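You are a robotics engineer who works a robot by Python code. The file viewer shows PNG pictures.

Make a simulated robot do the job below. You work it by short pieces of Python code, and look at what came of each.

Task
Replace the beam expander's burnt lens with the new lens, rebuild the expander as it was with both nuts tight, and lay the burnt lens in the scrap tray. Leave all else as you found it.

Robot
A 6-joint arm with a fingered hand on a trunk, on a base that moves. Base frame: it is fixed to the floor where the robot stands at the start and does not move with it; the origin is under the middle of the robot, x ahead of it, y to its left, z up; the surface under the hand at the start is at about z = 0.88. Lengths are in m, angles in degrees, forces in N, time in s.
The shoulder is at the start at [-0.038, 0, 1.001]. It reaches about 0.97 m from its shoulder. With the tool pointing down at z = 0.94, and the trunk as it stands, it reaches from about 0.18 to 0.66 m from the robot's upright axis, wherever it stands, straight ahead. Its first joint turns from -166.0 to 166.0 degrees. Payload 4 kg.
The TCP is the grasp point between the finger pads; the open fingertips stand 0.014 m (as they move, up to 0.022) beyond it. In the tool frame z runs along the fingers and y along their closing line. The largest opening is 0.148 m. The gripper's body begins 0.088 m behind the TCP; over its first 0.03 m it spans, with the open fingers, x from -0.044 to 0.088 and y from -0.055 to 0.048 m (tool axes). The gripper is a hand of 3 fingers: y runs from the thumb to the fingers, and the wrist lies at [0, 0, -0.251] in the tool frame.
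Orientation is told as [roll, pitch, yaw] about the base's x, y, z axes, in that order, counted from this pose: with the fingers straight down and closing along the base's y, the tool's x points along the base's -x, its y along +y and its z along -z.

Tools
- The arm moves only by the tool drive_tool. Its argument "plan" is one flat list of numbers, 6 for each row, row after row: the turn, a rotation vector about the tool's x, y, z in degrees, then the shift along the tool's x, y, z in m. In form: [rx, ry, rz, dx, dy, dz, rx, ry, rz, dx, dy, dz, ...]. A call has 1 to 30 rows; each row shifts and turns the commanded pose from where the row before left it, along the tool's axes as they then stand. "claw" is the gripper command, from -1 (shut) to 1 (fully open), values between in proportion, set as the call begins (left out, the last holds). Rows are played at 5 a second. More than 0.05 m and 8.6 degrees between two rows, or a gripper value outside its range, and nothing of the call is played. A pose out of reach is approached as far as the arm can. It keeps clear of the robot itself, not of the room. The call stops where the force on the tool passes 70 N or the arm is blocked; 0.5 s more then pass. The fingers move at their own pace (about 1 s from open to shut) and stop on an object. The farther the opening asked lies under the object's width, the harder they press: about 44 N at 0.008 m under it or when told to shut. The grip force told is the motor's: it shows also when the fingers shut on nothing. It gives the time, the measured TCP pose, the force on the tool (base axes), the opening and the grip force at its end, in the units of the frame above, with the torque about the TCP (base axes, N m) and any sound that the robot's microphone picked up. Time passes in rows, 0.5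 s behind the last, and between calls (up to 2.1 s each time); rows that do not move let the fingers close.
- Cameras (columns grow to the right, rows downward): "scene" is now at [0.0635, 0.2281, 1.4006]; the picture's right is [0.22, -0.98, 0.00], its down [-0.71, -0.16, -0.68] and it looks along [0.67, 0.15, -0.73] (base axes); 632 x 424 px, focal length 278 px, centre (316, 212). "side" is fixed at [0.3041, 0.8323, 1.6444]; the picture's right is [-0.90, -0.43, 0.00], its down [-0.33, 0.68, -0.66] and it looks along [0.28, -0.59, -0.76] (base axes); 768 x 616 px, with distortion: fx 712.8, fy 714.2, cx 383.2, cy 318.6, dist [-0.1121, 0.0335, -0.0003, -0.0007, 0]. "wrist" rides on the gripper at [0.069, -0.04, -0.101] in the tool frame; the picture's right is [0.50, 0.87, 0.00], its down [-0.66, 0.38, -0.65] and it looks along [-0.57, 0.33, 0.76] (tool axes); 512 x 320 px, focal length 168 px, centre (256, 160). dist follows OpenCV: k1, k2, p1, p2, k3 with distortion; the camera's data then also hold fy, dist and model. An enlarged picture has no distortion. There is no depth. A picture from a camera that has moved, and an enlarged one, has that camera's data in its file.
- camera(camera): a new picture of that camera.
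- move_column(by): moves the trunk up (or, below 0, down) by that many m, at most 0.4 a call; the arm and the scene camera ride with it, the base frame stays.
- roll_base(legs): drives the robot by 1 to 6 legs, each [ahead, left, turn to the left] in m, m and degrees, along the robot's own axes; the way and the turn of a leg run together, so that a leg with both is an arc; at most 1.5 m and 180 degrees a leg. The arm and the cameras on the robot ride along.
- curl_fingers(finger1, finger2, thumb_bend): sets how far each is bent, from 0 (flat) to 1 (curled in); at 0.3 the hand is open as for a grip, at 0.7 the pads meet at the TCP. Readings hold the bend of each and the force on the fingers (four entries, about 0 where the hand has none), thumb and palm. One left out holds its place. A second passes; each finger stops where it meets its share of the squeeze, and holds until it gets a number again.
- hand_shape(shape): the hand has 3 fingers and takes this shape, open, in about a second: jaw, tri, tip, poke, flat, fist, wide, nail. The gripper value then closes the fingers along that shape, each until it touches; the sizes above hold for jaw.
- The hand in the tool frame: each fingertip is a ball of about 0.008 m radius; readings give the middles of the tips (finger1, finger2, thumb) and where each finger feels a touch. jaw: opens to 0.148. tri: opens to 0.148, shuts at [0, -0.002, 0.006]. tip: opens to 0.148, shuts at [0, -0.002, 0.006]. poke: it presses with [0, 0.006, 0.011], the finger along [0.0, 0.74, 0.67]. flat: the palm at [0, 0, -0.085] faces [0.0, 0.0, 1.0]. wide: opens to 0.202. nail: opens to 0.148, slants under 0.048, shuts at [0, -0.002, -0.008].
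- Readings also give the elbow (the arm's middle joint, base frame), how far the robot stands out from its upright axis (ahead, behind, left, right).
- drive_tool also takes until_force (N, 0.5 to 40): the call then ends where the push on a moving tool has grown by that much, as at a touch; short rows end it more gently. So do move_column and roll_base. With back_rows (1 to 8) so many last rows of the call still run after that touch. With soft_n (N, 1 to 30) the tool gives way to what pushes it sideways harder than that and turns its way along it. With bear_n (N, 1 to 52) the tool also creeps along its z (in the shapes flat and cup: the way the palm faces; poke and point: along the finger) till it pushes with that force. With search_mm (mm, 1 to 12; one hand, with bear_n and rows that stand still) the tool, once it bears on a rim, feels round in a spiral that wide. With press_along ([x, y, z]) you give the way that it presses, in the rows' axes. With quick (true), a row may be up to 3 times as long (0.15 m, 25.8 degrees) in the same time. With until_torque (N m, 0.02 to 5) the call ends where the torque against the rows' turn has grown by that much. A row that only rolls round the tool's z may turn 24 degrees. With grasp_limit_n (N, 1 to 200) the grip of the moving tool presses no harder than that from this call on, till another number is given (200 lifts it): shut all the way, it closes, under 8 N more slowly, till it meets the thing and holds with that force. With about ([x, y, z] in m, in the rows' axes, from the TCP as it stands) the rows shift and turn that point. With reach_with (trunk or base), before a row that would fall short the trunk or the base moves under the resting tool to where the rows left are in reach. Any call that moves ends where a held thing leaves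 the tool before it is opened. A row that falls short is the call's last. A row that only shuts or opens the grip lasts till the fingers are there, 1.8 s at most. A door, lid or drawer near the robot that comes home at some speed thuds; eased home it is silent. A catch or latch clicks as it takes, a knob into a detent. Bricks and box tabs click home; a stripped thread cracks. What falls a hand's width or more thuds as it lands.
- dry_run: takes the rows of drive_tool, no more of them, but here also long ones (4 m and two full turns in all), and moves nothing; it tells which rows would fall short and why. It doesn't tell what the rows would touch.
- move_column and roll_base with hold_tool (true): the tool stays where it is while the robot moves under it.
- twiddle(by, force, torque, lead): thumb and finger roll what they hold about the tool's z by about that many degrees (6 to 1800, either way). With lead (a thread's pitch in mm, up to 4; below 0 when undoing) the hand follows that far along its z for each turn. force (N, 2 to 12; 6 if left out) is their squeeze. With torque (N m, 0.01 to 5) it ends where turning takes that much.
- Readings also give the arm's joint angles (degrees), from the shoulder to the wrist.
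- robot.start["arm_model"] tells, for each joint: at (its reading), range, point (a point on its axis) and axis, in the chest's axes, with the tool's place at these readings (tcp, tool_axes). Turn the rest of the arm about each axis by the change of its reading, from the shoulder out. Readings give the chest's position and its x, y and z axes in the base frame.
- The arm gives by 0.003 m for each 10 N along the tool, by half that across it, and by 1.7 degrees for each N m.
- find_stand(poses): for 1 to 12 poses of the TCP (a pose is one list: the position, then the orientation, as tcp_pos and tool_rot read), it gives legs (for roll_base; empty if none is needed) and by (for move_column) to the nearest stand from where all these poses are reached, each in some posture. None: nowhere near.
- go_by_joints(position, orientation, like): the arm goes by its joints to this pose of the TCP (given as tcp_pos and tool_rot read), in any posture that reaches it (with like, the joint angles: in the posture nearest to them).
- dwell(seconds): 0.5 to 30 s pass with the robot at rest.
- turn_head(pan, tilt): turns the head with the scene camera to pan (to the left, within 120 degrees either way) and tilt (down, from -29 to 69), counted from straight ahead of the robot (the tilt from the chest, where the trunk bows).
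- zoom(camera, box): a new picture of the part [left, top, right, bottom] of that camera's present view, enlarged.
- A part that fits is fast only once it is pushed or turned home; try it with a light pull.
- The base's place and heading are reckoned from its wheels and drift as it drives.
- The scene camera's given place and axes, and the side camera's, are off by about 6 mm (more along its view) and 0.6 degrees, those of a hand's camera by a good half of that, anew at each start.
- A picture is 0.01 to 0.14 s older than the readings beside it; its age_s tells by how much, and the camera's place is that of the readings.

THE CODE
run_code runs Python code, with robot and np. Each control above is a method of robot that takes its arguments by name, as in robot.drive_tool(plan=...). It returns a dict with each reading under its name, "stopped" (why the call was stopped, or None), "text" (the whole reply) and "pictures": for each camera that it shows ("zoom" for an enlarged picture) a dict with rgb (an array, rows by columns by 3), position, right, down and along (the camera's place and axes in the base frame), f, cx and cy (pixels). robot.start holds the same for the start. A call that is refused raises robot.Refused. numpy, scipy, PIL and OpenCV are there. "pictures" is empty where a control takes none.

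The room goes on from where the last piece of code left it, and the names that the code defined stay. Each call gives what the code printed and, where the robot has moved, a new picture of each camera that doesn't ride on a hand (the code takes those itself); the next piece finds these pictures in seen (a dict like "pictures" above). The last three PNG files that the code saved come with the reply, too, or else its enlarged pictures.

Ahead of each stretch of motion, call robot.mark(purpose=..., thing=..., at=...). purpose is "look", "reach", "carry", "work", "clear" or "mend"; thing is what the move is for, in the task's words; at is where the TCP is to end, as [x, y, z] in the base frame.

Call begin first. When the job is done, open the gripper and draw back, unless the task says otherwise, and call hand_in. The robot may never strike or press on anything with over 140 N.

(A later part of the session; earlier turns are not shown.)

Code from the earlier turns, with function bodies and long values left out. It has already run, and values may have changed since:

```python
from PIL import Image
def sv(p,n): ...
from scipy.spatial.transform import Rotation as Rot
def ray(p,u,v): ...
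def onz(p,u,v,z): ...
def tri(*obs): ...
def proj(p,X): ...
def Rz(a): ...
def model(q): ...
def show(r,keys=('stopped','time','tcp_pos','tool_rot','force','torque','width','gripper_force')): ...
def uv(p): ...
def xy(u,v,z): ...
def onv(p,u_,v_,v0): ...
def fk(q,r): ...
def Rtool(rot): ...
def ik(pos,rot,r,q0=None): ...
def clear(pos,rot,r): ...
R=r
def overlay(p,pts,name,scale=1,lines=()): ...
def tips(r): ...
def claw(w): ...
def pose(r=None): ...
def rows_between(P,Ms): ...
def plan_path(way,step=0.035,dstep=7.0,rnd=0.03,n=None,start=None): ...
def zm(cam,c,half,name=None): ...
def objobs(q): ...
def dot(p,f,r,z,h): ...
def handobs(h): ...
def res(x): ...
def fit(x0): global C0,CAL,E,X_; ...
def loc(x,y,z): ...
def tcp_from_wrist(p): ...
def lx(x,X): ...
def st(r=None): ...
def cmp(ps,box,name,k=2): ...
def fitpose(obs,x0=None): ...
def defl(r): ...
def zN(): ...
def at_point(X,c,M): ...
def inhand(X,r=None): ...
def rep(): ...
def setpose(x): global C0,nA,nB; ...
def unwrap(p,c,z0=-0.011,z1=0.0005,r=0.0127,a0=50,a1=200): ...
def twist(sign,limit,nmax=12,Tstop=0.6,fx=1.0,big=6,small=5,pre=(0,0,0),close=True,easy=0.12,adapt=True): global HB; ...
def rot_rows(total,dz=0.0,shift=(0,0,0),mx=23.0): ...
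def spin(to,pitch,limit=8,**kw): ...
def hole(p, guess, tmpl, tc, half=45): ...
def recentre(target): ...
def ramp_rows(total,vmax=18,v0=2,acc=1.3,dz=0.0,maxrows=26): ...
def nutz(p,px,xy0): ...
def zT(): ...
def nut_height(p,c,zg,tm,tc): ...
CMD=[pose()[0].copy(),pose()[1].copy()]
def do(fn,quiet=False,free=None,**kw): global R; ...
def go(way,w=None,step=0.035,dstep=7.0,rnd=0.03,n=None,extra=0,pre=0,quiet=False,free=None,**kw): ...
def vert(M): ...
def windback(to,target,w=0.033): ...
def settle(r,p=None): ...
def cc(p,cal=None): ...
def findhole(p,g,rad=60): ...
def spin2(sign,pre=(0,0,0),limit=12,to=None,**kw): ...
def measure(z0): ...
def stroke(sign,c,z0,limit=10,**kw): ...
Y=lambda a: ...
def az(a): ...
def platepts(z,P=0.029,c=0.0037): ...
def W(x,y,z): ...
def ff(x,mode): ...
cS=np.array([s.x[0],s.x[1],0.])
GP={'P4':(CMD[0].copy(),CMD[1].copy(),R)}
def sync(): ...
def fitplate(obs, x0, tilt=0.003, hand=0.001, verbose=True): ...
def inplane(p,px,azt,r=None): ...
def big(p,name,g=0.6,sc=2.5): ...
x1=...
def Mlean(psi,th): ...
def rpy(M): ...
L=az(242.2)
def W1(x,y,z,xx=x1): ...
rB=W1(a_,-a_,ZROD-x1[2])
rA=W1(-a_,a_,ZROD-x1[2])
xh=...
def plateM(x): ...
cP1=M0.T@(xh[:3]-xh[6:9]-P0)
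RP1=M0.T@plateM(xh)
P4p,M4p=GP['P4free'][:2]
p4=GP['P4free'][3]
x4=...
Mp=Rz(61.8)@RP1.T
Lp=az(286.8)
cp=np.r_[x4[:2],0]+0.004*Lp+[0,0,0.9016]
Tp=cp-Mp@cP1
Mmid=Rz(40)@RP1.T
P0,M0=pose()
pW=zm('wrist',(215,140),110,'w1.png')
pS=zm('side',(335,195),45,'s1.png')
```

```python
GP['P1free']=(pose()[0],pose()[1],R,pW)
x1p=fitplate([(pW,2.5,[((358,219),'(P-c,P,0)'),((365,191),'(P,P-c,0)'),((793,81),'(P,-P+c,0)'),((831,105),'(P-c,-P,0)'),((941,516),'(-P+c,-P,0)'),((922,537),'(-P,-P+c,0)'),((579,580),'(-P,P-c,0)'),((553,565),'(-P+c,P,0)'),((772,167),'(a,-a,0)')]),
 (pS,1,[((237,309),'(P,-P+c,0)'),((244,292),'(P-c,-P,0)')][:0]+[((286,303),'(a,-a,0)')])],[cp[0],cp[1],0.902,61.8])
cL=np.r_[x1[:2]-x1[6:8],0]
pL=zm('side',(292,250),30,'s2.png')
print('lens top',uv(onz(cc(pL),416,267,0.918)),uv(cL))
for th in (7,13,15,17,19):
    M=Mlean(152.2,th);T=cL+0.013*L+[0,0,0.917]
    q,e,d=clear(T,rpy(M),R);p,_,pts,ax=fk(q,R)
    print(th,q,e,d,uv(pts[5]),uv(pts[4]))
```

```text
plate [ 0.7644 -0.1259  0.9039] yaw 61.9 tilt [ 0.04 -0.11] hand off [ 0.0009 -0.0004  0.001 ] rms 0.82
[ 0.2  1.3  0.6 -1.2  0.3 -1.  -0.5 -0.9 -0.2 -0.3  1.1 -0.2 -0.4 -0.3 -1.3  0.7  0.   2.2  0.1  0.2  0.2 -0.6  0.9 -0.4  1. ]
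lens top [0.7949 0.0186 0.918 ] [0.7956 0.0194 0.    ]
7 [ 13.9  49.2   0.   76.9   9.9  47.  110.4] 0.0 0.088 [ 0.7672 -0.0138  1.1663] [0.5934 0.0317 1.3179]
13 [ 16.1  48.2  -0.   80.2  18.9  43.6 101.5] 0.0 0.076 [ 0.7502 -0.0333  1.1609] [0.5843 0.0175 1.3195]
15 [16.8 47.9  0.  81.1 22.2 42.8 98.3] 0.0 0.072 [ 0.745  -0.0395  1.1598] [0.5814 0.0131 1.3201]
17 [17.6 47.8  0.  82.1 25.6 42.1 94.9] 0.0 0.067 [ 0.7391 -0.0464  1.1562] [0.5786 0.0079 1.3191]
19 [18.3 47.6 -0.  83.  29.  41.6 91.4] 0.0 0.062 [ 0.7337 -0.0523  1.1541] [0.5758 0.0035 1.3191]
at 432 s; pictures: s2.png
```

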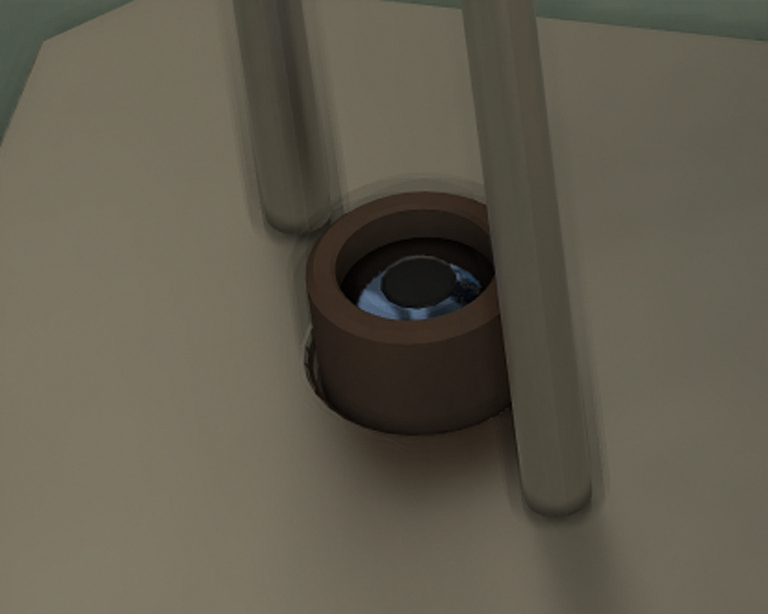

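```python
ML=Mlean(152.2,15);TL=cL+0.014*L+[0,0,0.917]
robot.mark(purpose='reach',thing='burnt lens',at=list(TL))
sync()
hov=TL.copy();hov[2]=1.055
go([(CMD[0]+[0,0,0.06],CMD[1]),(xy(0.772,-0.10,1.055),Mlean(172,12)),(hov,ML)],step=0.03,dstep=6,rnd=0.04,grasp_limit_n=15)
do('curl_fingers',finger1=0.78,finger2=0.78,thumb_bend=0.0)
sync()
pre=TL.copy();pre[2]=0.96
go([(pre,ML)],step=0.014,extra=1,free=False)
print(uv(tips(R)[0]),uv(tips(R)[1]),uv(tips(R)[2]),'rods in hand',inhand(rA),inhand(rB))
pW=zm('wrist',(235,140),90,'w1.png');big(pW,'w1.png',0.6,2.5);pS=zm('side',(297,228),60,'s1.png')
```

```text
stop None | t 434.8 | uvz [0.7858 0.0089 1.0551] rot [-14.8   0.1 152.2] F [-0.6, 0.0, 0.5] T [-0.01, 0.0, 0.04] w 0.0853 g 0.0 ff [0.1, 0.0, 0.1, 0.1, 0.0, 0.0] bend [0.62, 0.62, 0.3] tips [[0.0191, 0.0106, 0.0051], [-0.0204, 0.0125, 0.0061], [-0.0007, -0.0865, 0.0056]] J [17.0, 36.6, 0.0, 77.4, 17.6, 57.0, 104.9] chest [0.1435 0.1322 1.169 ]
stop None | t 436.1 | uvz [0.7857 0.0084 1.0551] rot [-14.8   0.1 152.2] F [0.3, -0.7, 0.1] T [0.04, 0.01, 0.0] w 0.1057 g 0.1 ff [0.0, 0.0, 0.1, 0.0, 0.0, 0.0] bend [0.73, 0.73, 0.0] tips [[0.0068, -0.0008, 0.0002], [-0.0056, -0.0005, -0.001], [-0.0007, -0.1178, -0.0202]] J [17.1, 36.6, 0.0, 77.4, 17.6, 57.0, 104.8] chest [0.1435 0.1322 1.169 ]
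   > mean force: [0.01, -0.08, -0.01]
stop None | t 438.4 | uvz [0.7877 0.0103 0.96  ] rot [-14.8   0.1 152.2] F [-0.6, 0.2, 0.1] T [-0.02, 0.07, -0.01] w 0.0969 g 0.0 ff [0.1, 0.1, 0.0, 0.1, 0.0, 0.0] bend [0.73, 0.73, 0.0] tips [[0.0054, -0.0007, -0.0005], [-0.0056, -0.0005, -0.001], [0.0003, -0.1124, -0.0155]] J [16.7, 44.0, 0.0, 80.7, 20.3, 46.8, 100.7] chest [0.1436 0.1322 1.169 ]
[0.7922 0.0072 0.9607] [0.7836 0.0142 0.9611] [0.8563 0.0895 1.0037] rods in hand [-0.0288 -0.0303 -0.0703] [ 0.03   -0.0302 -0.0702]
at 438 s; pictures: scene, side, w1.png, s1.png
```

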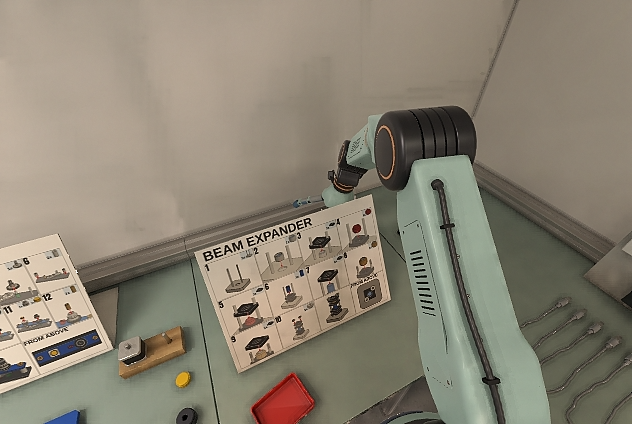

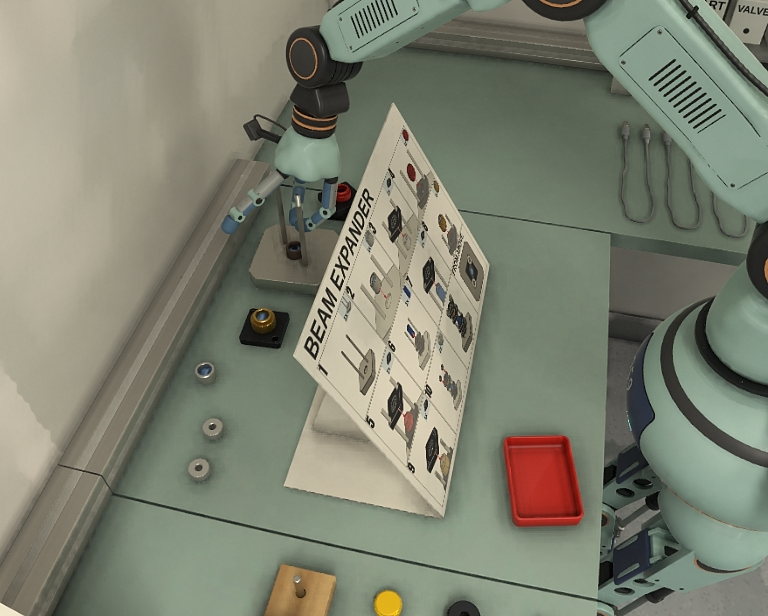

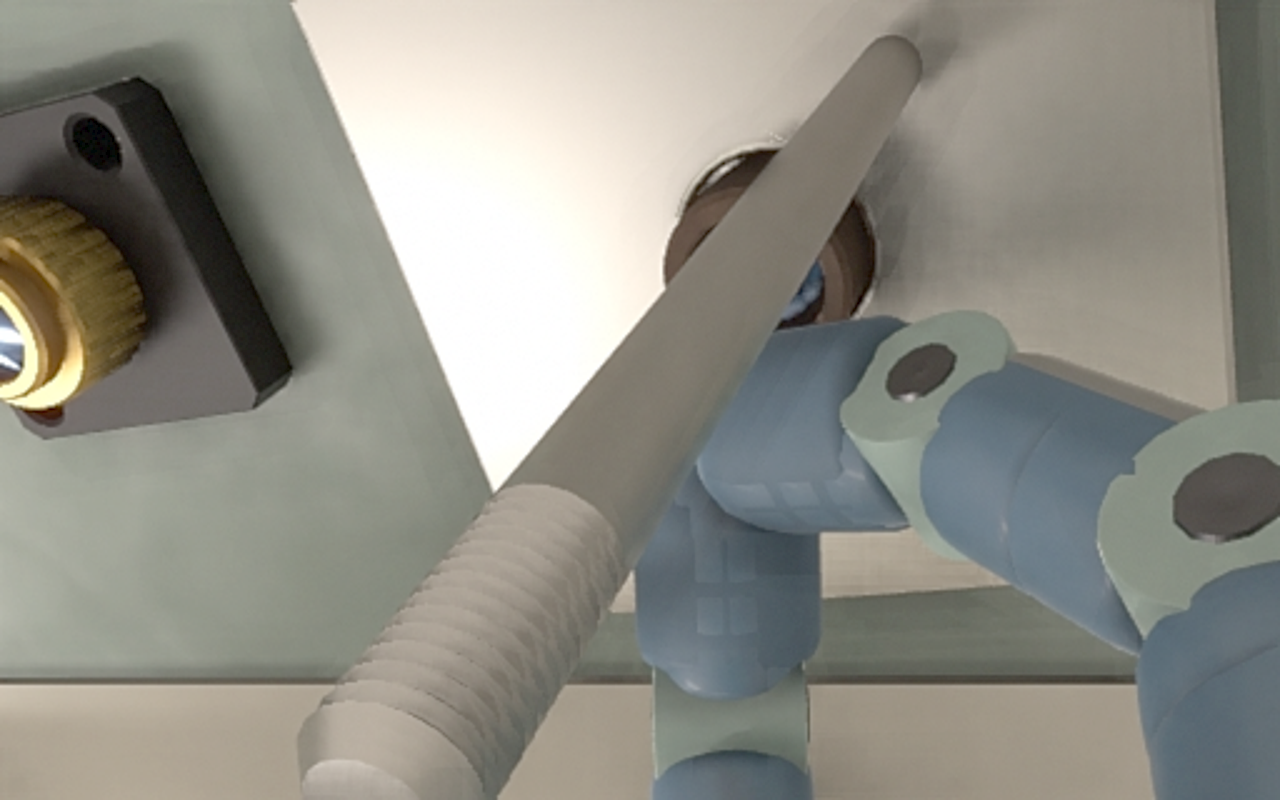

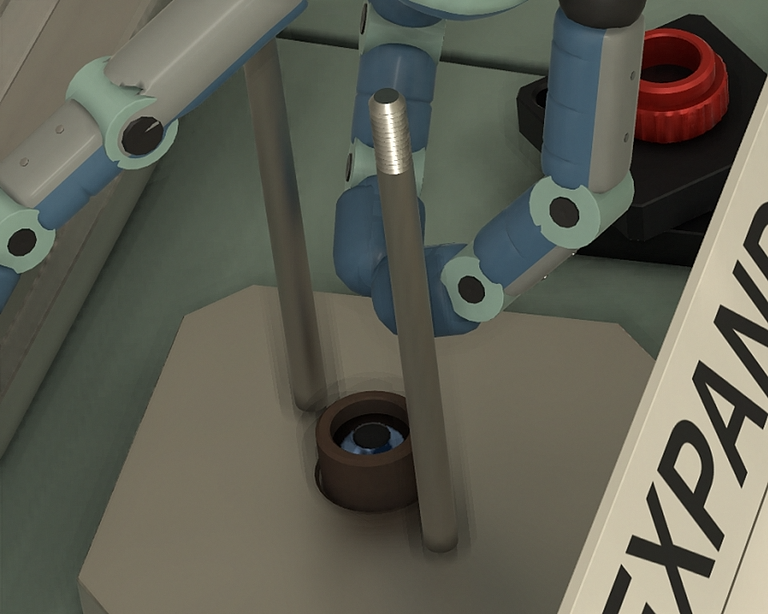

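```python
do('curl_fingers',thumb_bend=0.47)
from PIL import ImageDraw
def overlay(p,circles,name,sc=1,g=0.6):
    h,w=p['rgb'].shape[:2]
    im=Image.fromarray(p['rgb']).resize((int(w*sc),int(h*sc)),Image.BICUBIC).point(lambda x:int(255*(x/255)**g));d=ImageDraw.Draw(im)
    for c,r,col in circles:
        a=np.linspace(0,2*np.pi,48,endpoint=False);q=proj(cc(p),np.array(c)+r*np.c_[np.cos(a),np.sin(a),0*a])*sc-0.5
        for x,y in q: d.ellipse([x-1,y-1,x+1,y+1],fill=col)
    im.save(name)
lb=onz(cc(pL),416,267,0.918)
overlay(pL,[(lb,0.0127,'yellow'),(np.r_[lb[:2],0.9038],0.0127,'cyan'),(np.r_[x1[:2],0.9038],0.0143,'red'),(np.r_[rA[:2],0.9038],0.004,'red'),(np.r_[rB[:2],0.9038],0.004,'red')],'s2.png',1.5)
overlay(pW,[(lb,0.0127,'yellow'),(np.r_[lb[:2],0.9038],0.0127,'cyan'),(np.r_[x1[:2],0.9038],0.0143,'red'),(np.r_[rB[:2],0.9038],0.004,'red'),(rB,0.0028,'red')],'w1.png',2.5)
```

```text
stop None | t 439.7 | uvz [0.7877 0.0102 0.9601] rot [-15.4  -0.  152.2] F [0.5, -0.6, -0.7] T [0.0, 0.0, 0.02] w 0.0602 g 0.0 ff [0.0, 0.0, 0.1, 0.0, 0.1, 0.1] bend [0.73, 0.73, 0.34] tips [[0.0054, -0.0007, -0.0005], [-0.0056, -0.0005, -0.001], [-0.0003, -0.0755, 0.0081]] J [16.9, 44.0, 0.0, 80.9, 21.1, 46.8, 100.1] chest [0.1435 0.1322 1.169 ]
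   > mean force: [0.19, 0.13, -0.22]
at 440 s; pictures: scene, side, s2.png, w1.png
```

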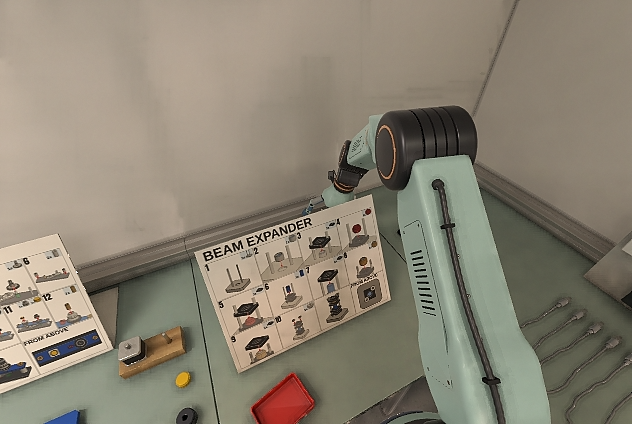

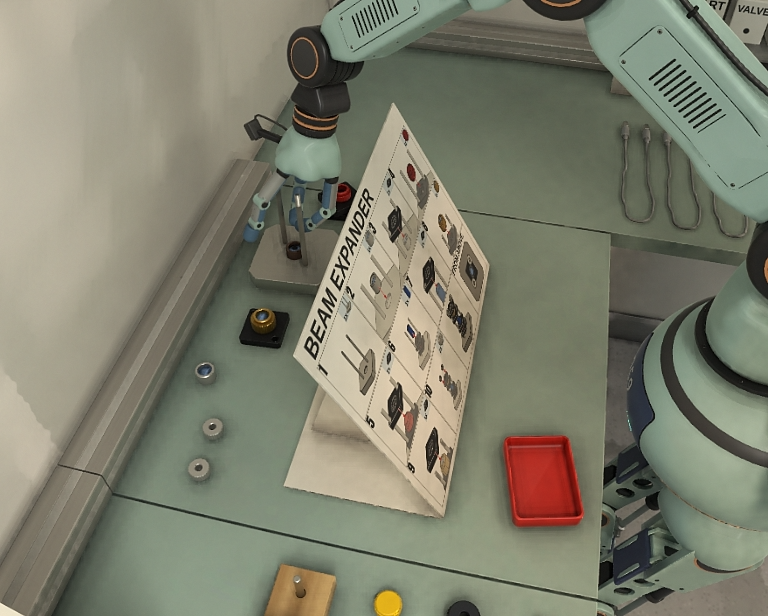

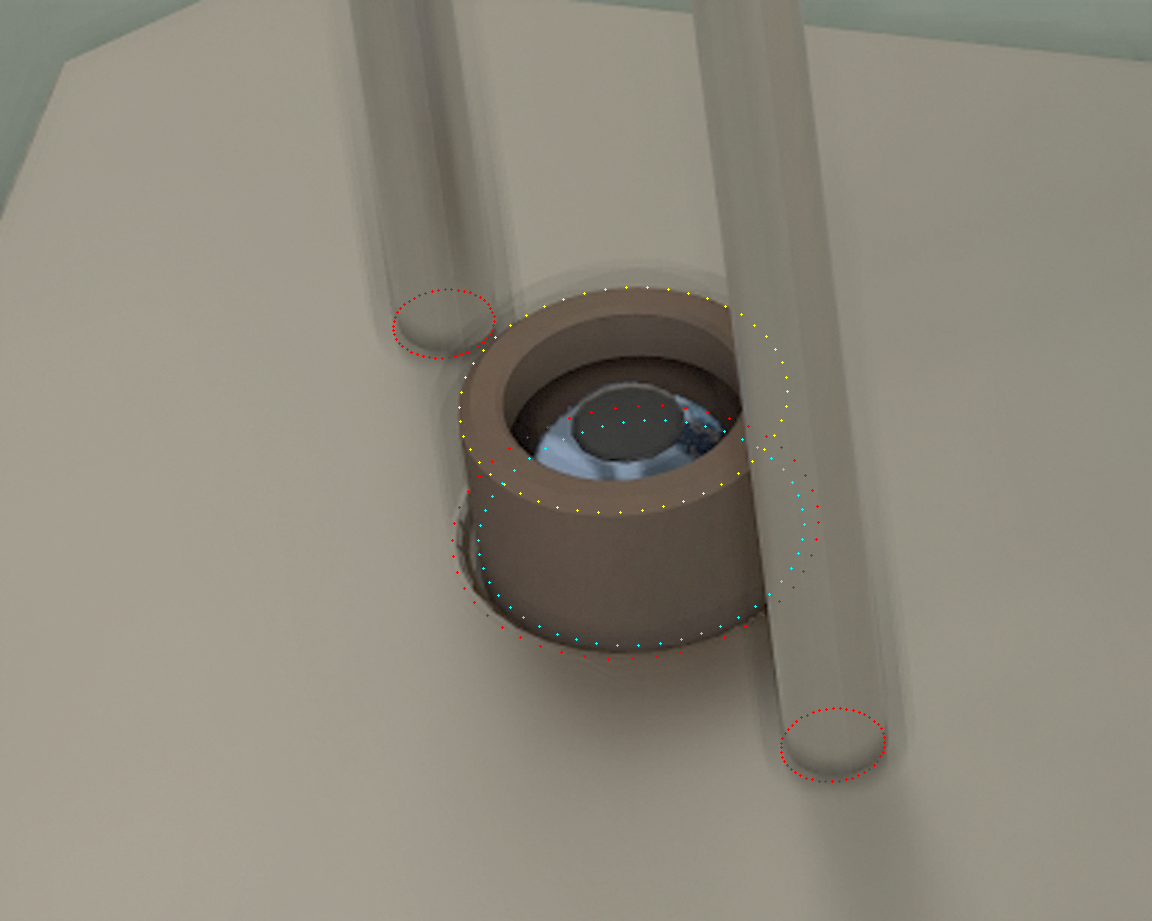

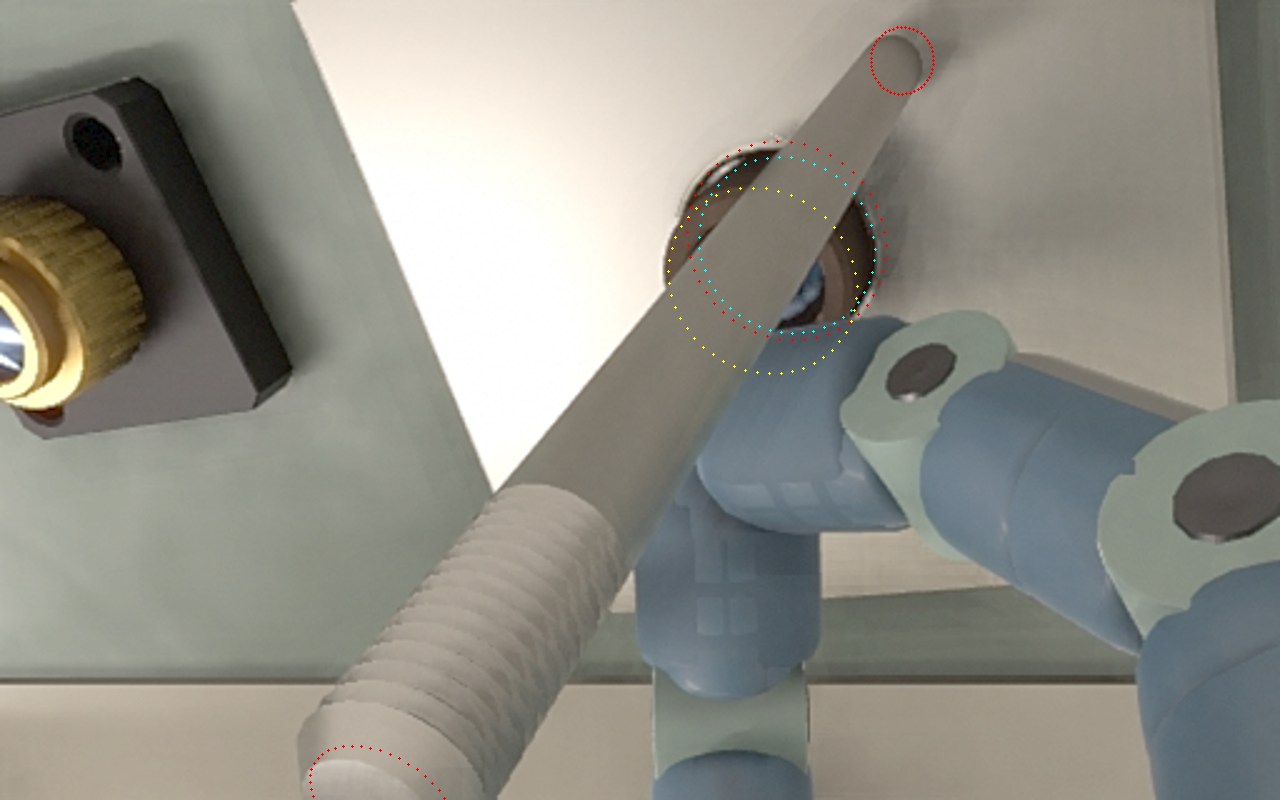

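```python
ML=Mlean(152.2,13.5)
lbh=np.r_[lb[:2]+[0.0,0.0008],0]
TL=lbh+0.0215*L+[0,0,0.915]
P0,M0=pose();print(uv(CMD[0]),rpy(CMD[1]),uv(P0))
CMD[0]=0.5*(CMD[0]+P0)
go([(TL+0.002*L+[0,0,0.025],ML),(TL+0.001*L+[0,0,0.012],ML),(TL,ML)],step=0.005,rnd=0.005,until_force=1.8,grasp_limit_n=8,free=False)
print(uv(tips(R)[0]),uv(tips(R)[1]),uv(tips(R)[2]),'rods in hand',inhand(rA),inhand(rB),'lens',inhand(lb))
pW=zm('wrist',(235,150),70,'w1.png');overlay(pW,[(lb,0.0127,'yellow'),(np.r_[rB[:2],0.9038],0.004,'red')],'w1.png',2.5);pS=zm('side',(295,246),32,'s1.png')
```

```text
[0.7864 0.0088 0.96  ] [-15.    0.  152.2] [0.7877 0.0102 0.9601]
stop None | t 442.6 | uvz [0.7814 0.0036 0.9135] rot [-13.5  -0.1 152.1] F [-0.7, 0.0, -0.7] T [0.0, 0.01, -0.03] w 0.0365 g 0.1 ff [0.0, 0.0, 0.1, 0.0, 0.0, 0.1] bend [0.73, 0.73, 0.47] tips [[0.0052, -0.0009, -0.0005], [-0.0066, -0.0003, 0.0007], [0.0, -0.0511, 0.0065]] J [16.9, 48.0, 0.0, 81.4, 20.1, 42.9, 99.7] chest [0.1435 0.1321 1.169 ]
[0.7859 0.0008 0.9142] [0.7767 0.0083 0.9129] [0.8149 0.0423 0.9191] rods in hand [-0.0289 -0.0485 -0.114 ] [ 0.0299 -0.0485 -0.1141] lens [ 0.0004 -0.0207  0.0003]
at 443 s; pictures: scene, side, w1.png, s1.png
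```

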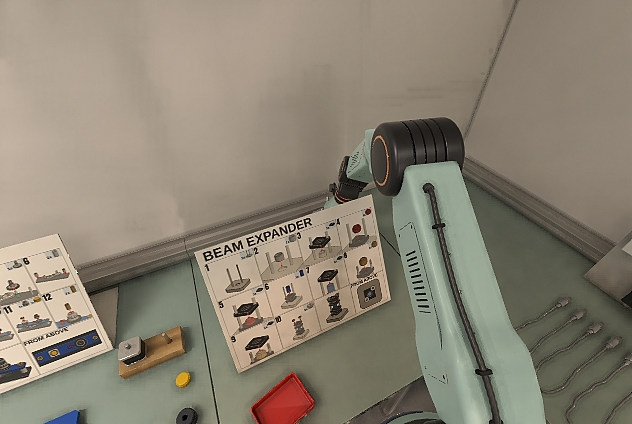

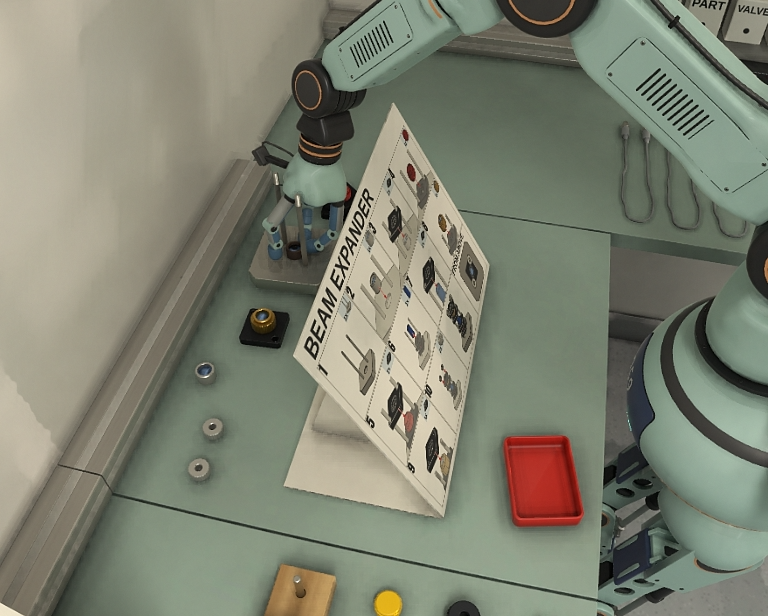

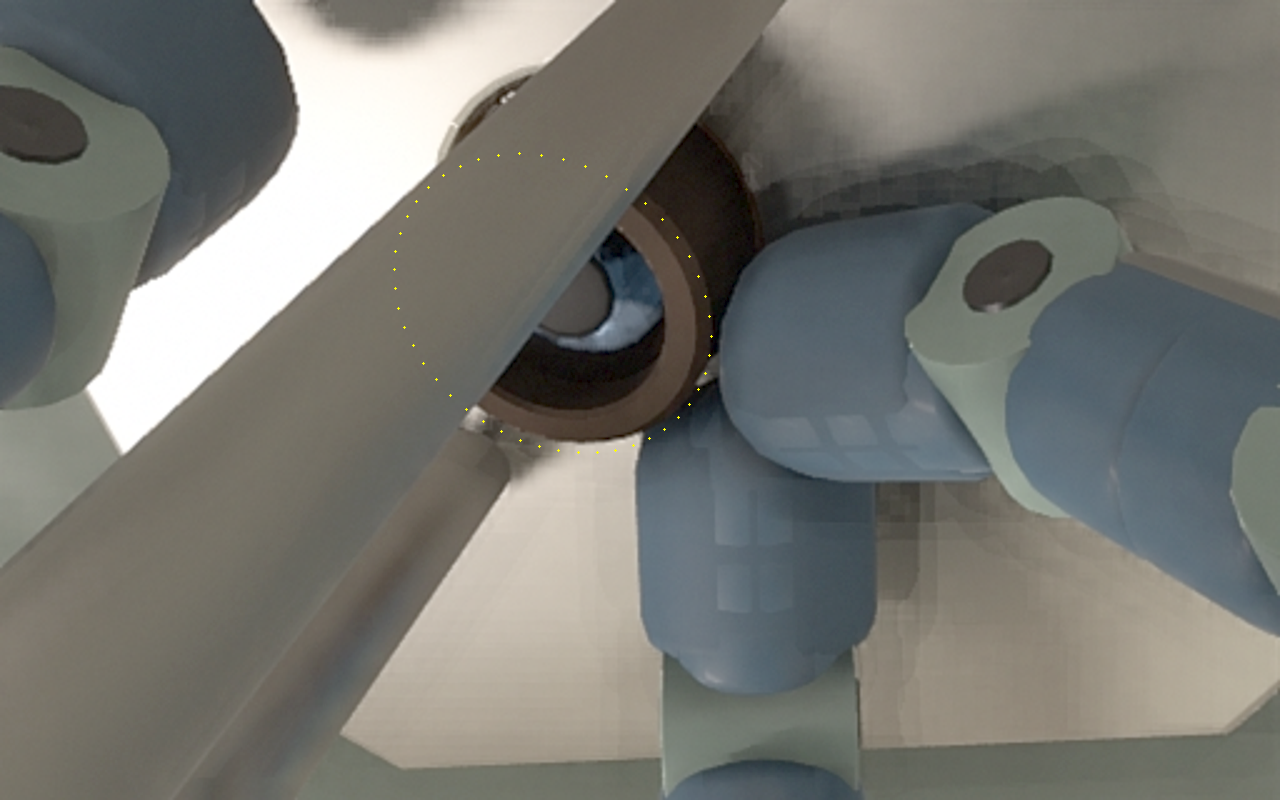

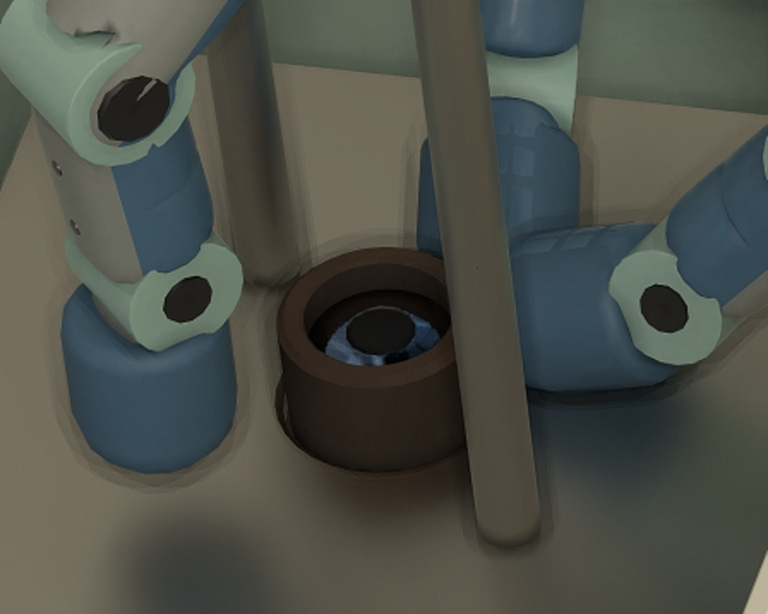

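```python
go([(CMD[0]-0.001*L,CMD[1])],n=1,free=False)
do('curl_fingers',thumb_bend=0.68)
print(uv(tips(R)[0]),uv(tips(R)[1]),uv(tips(R)[2]),'lens',inhand(lb))
pW=zm('wrist',(235,150),70,'w1.png');overlay(pW,[(lb,0.0127,'yellow'),(np.r_[rB[:2],0.9038],0.004,'red')],'w1.png',2.5);pS=zm('side',(295,246),32,'s1.png')
```

```text
stop None | t 443.1 | uvz [0.7823 0.0043 0.915 ] rot [-13.4  -0.1 152.2] F [0.1, -0.9, -0.3] T [-0.03, -0.01, -0.02] w 0.0365 g 0.1 ff [0.0, 0.0, 0.0, 0.0, 0.0, 0.0] bend [0.73, 0.73, 0.47] tips [[0.0052, -0.0009, -0.0005], [-0.0066, -0.0003, 0.0007], [0.0, -0.0511, 0.0065]] J [16.8, 48.0, 0.0, 81.3, 20.0, 42.9, 99.8] chest [0.1435 0.1322 1.169 ]
stop None | t 444.4 | uvz [0.7825 0.0046 0.915 ] rot [-13.5  -0.1 152.2] F [1.3, 0.6, 0.6] T [0.03, -0.01, 0.04] w 0.0245 g 1.8 ff [0.0, 0.1, 0.0, 0.1, 1.9, 0.1] bend [0.73, 0.72, 0.58] tips [[0.0052, -0.0009, -0.0005], [-0.0066, -0.0003, 0.0007], [-0.0003, -0.0383, 0.0098]] J [16.8, 48.0, 0.0, 81.3, 20.1, 42.9, 99.8] chest [0.1435 0.1323 1.169 ]
   > mean force: [-0.18, 0.45, -0.09]
   > touch: [-, -, [0.0006, -0.0321, 0.0071]]
[0.7869 0.0018 0.9157] [0.7778 0.0093 0.9144] [0.8081 0.0348 0.9144] lens [ 0.0003 -0.0189  0.0015]
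at 444 s; pictures: scene, side, w1.png, s1.png
```

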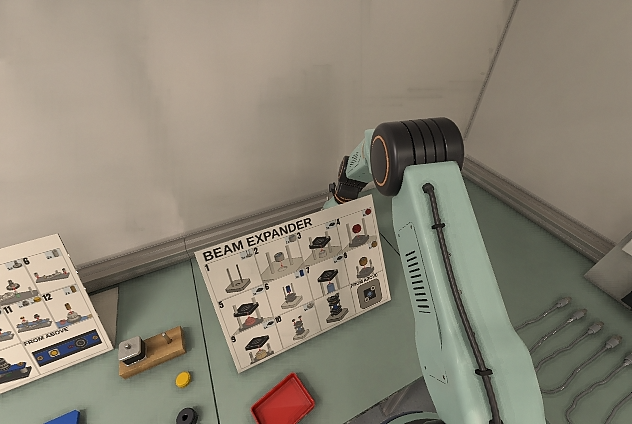

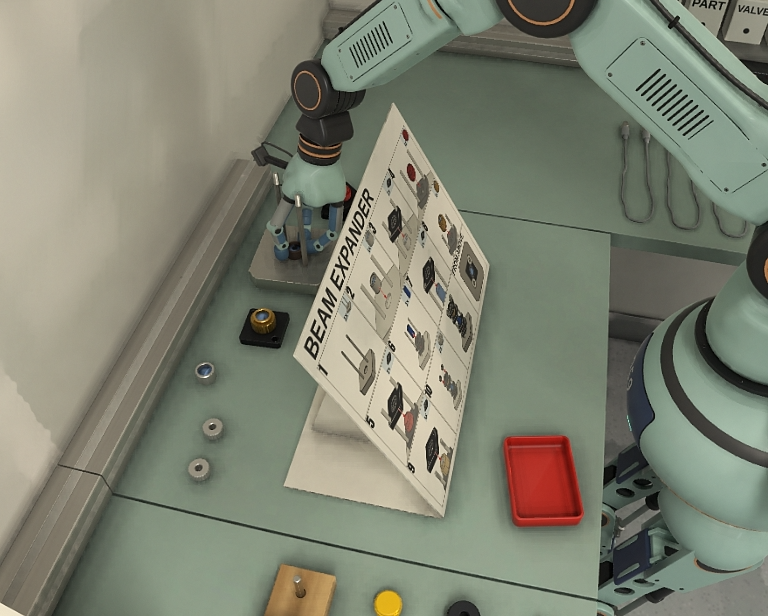

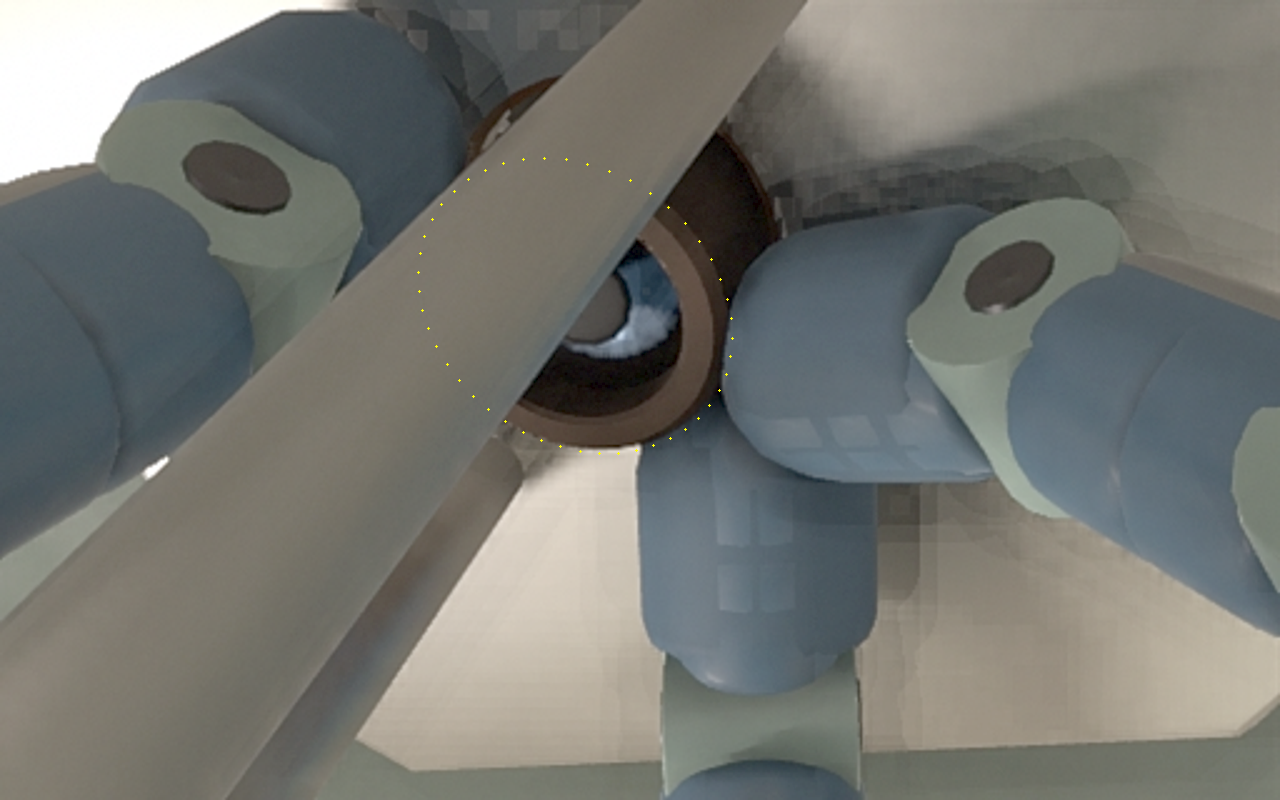

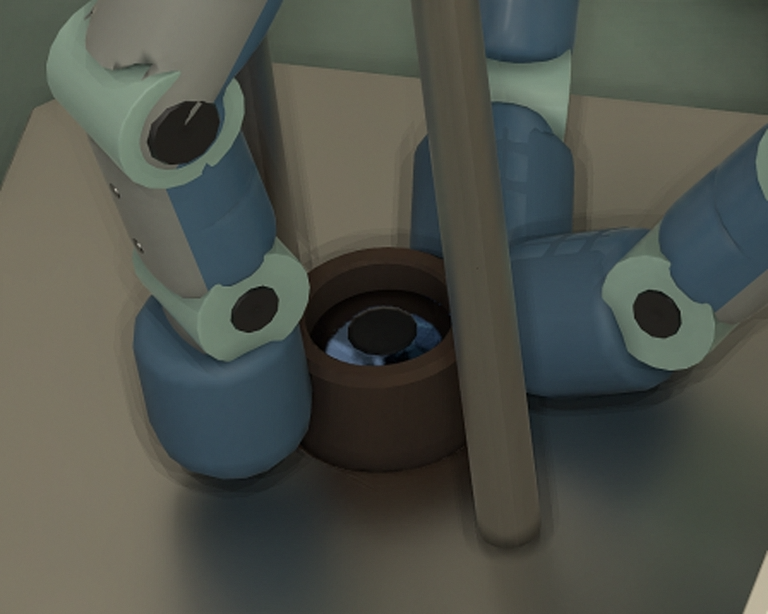

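```python
go([(CMD[0]-0.0012*L,CMD[1])],n=1,extra=3,free=False)
print(uv(tips(R)[0]),uv(tips(R)[1]),uv(tips(R)[2]),'lens',inhand(lb))
pW=zm('wrist',(235,150),70,'w1.png');overlay(pW,[(lb,0.0127,'yellow'),(np.r_[rB[:2],0.9038],0.004,'red')],'w1.png',2.5);pS=zm('side',(295,246),32,'s1.png')
```

```text
stop None | t 445.4 | uvz [0.783  0.0062 0.915 ] rot [-13.5  -0.1 152.2] F [0.8, 1.3, 0.6] T [0.03, -0.05, -0.01] w 0.0238 g 2.1 ff [0.0, 0.0, 0.0, 0.0, 3.7, 0.0] bend [0.73, 0.72, 0.6] tips [[0.0051, 0.0016, 0.0002], [-0.0062, 0.0004, 0.0007], [0.0005, -0.0351, 0.0107]] J [16.7, 48.0, 0.0, 81.1, 20.0, 43.1, 100.0] chest [0.1435 0.1323 1.169 ]
   > mean force: [0.06, 0.93, 1.0]
   > touch: [-, -, [0.0001, -0.0301, 0.0089]]
[0.7859 0.0017 0.9144] [0.7782 0.01   0.9142] [0.8073 0.0336 0.9128] lens [ 0.0009 -0.0175  0.0011]
at 445 s; pictures: scene, side, w1.png, s1.png
```

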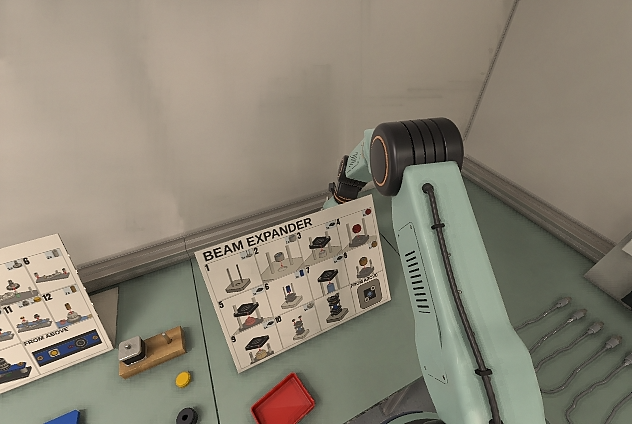

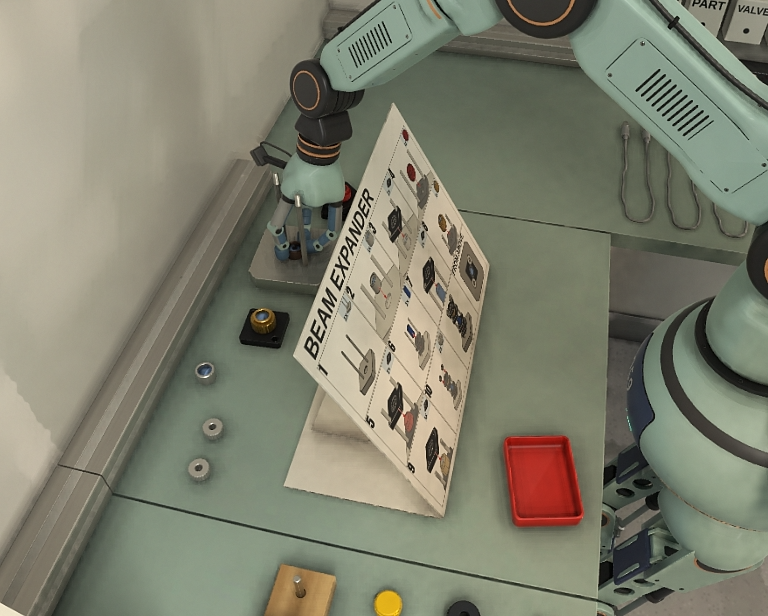

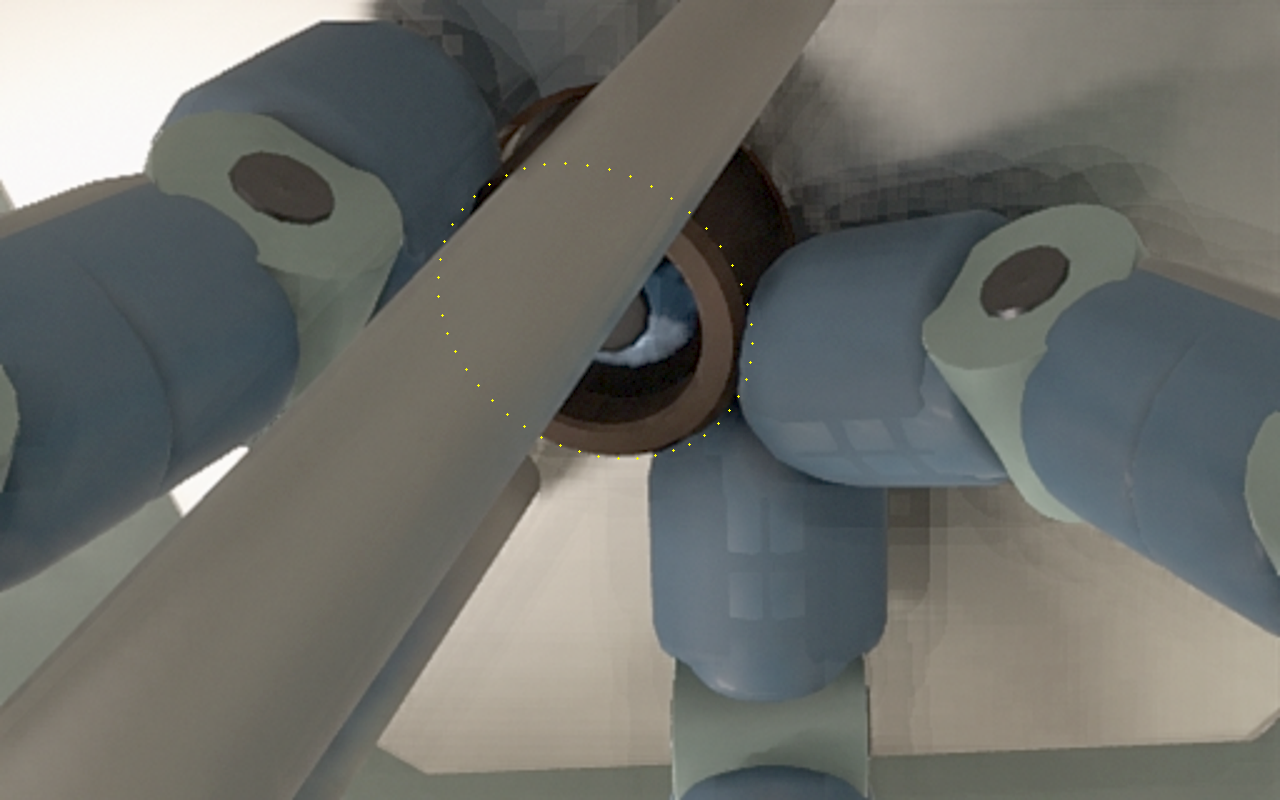

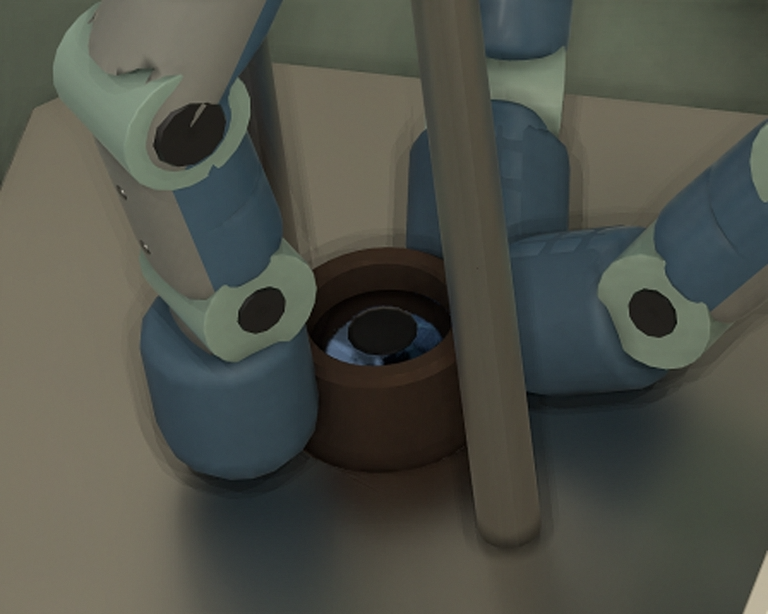

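```python
GP['Lb']=(CMD[0].copy(),CMD[1].copy(),R,pW)
robot.mark(purpose='carry',thing='burnt lens',at=list(xy(0.405,0.31,0.9)))
go([(CMD[0]+[0,0,0.008],CMD[1]),(CMD[0]+0.003*L+[0,0,0.03],CMD[1])],step=0.005,rnd=0.004,until_force=5,free=False)
pW=zm('wrist',(235,150),70,'w1.png');big(pW,'w1.png');pS=zm('side',(295,238),36,'s1.png')
pT=zm('side',(543,480),70,'s2.png')
```

```text
stop None | t 447.6 | uvz [0.7809 0.0025 0.9448] rot [-13.4  -0.1 152.2] F [-0.4, -0.9, -0.3] T [-0.03, -0.02, 0.02] w 0.0238 g 1.5 ff [0.1, 0.1, 0.0, 0.0, 2.8, 0.0] bend [0.72, 0.72, 0.6] tips [[0.0057, 0.0019, 0.0013], [-0.0059, 0.0015, 0.0013], [0.0005, -0.0351, 0.0107]] J [17.1, 45.0, 0.0, 81.3, 19.1, 45.8, 101.0] chest [0.1436 0.1322 1.169 ]
   > touch: [-, -, [0.0003, -0.0288, 0.0087]]
at 448 s; pictures: scene, side, w1.png, s1.png, s2.png
```

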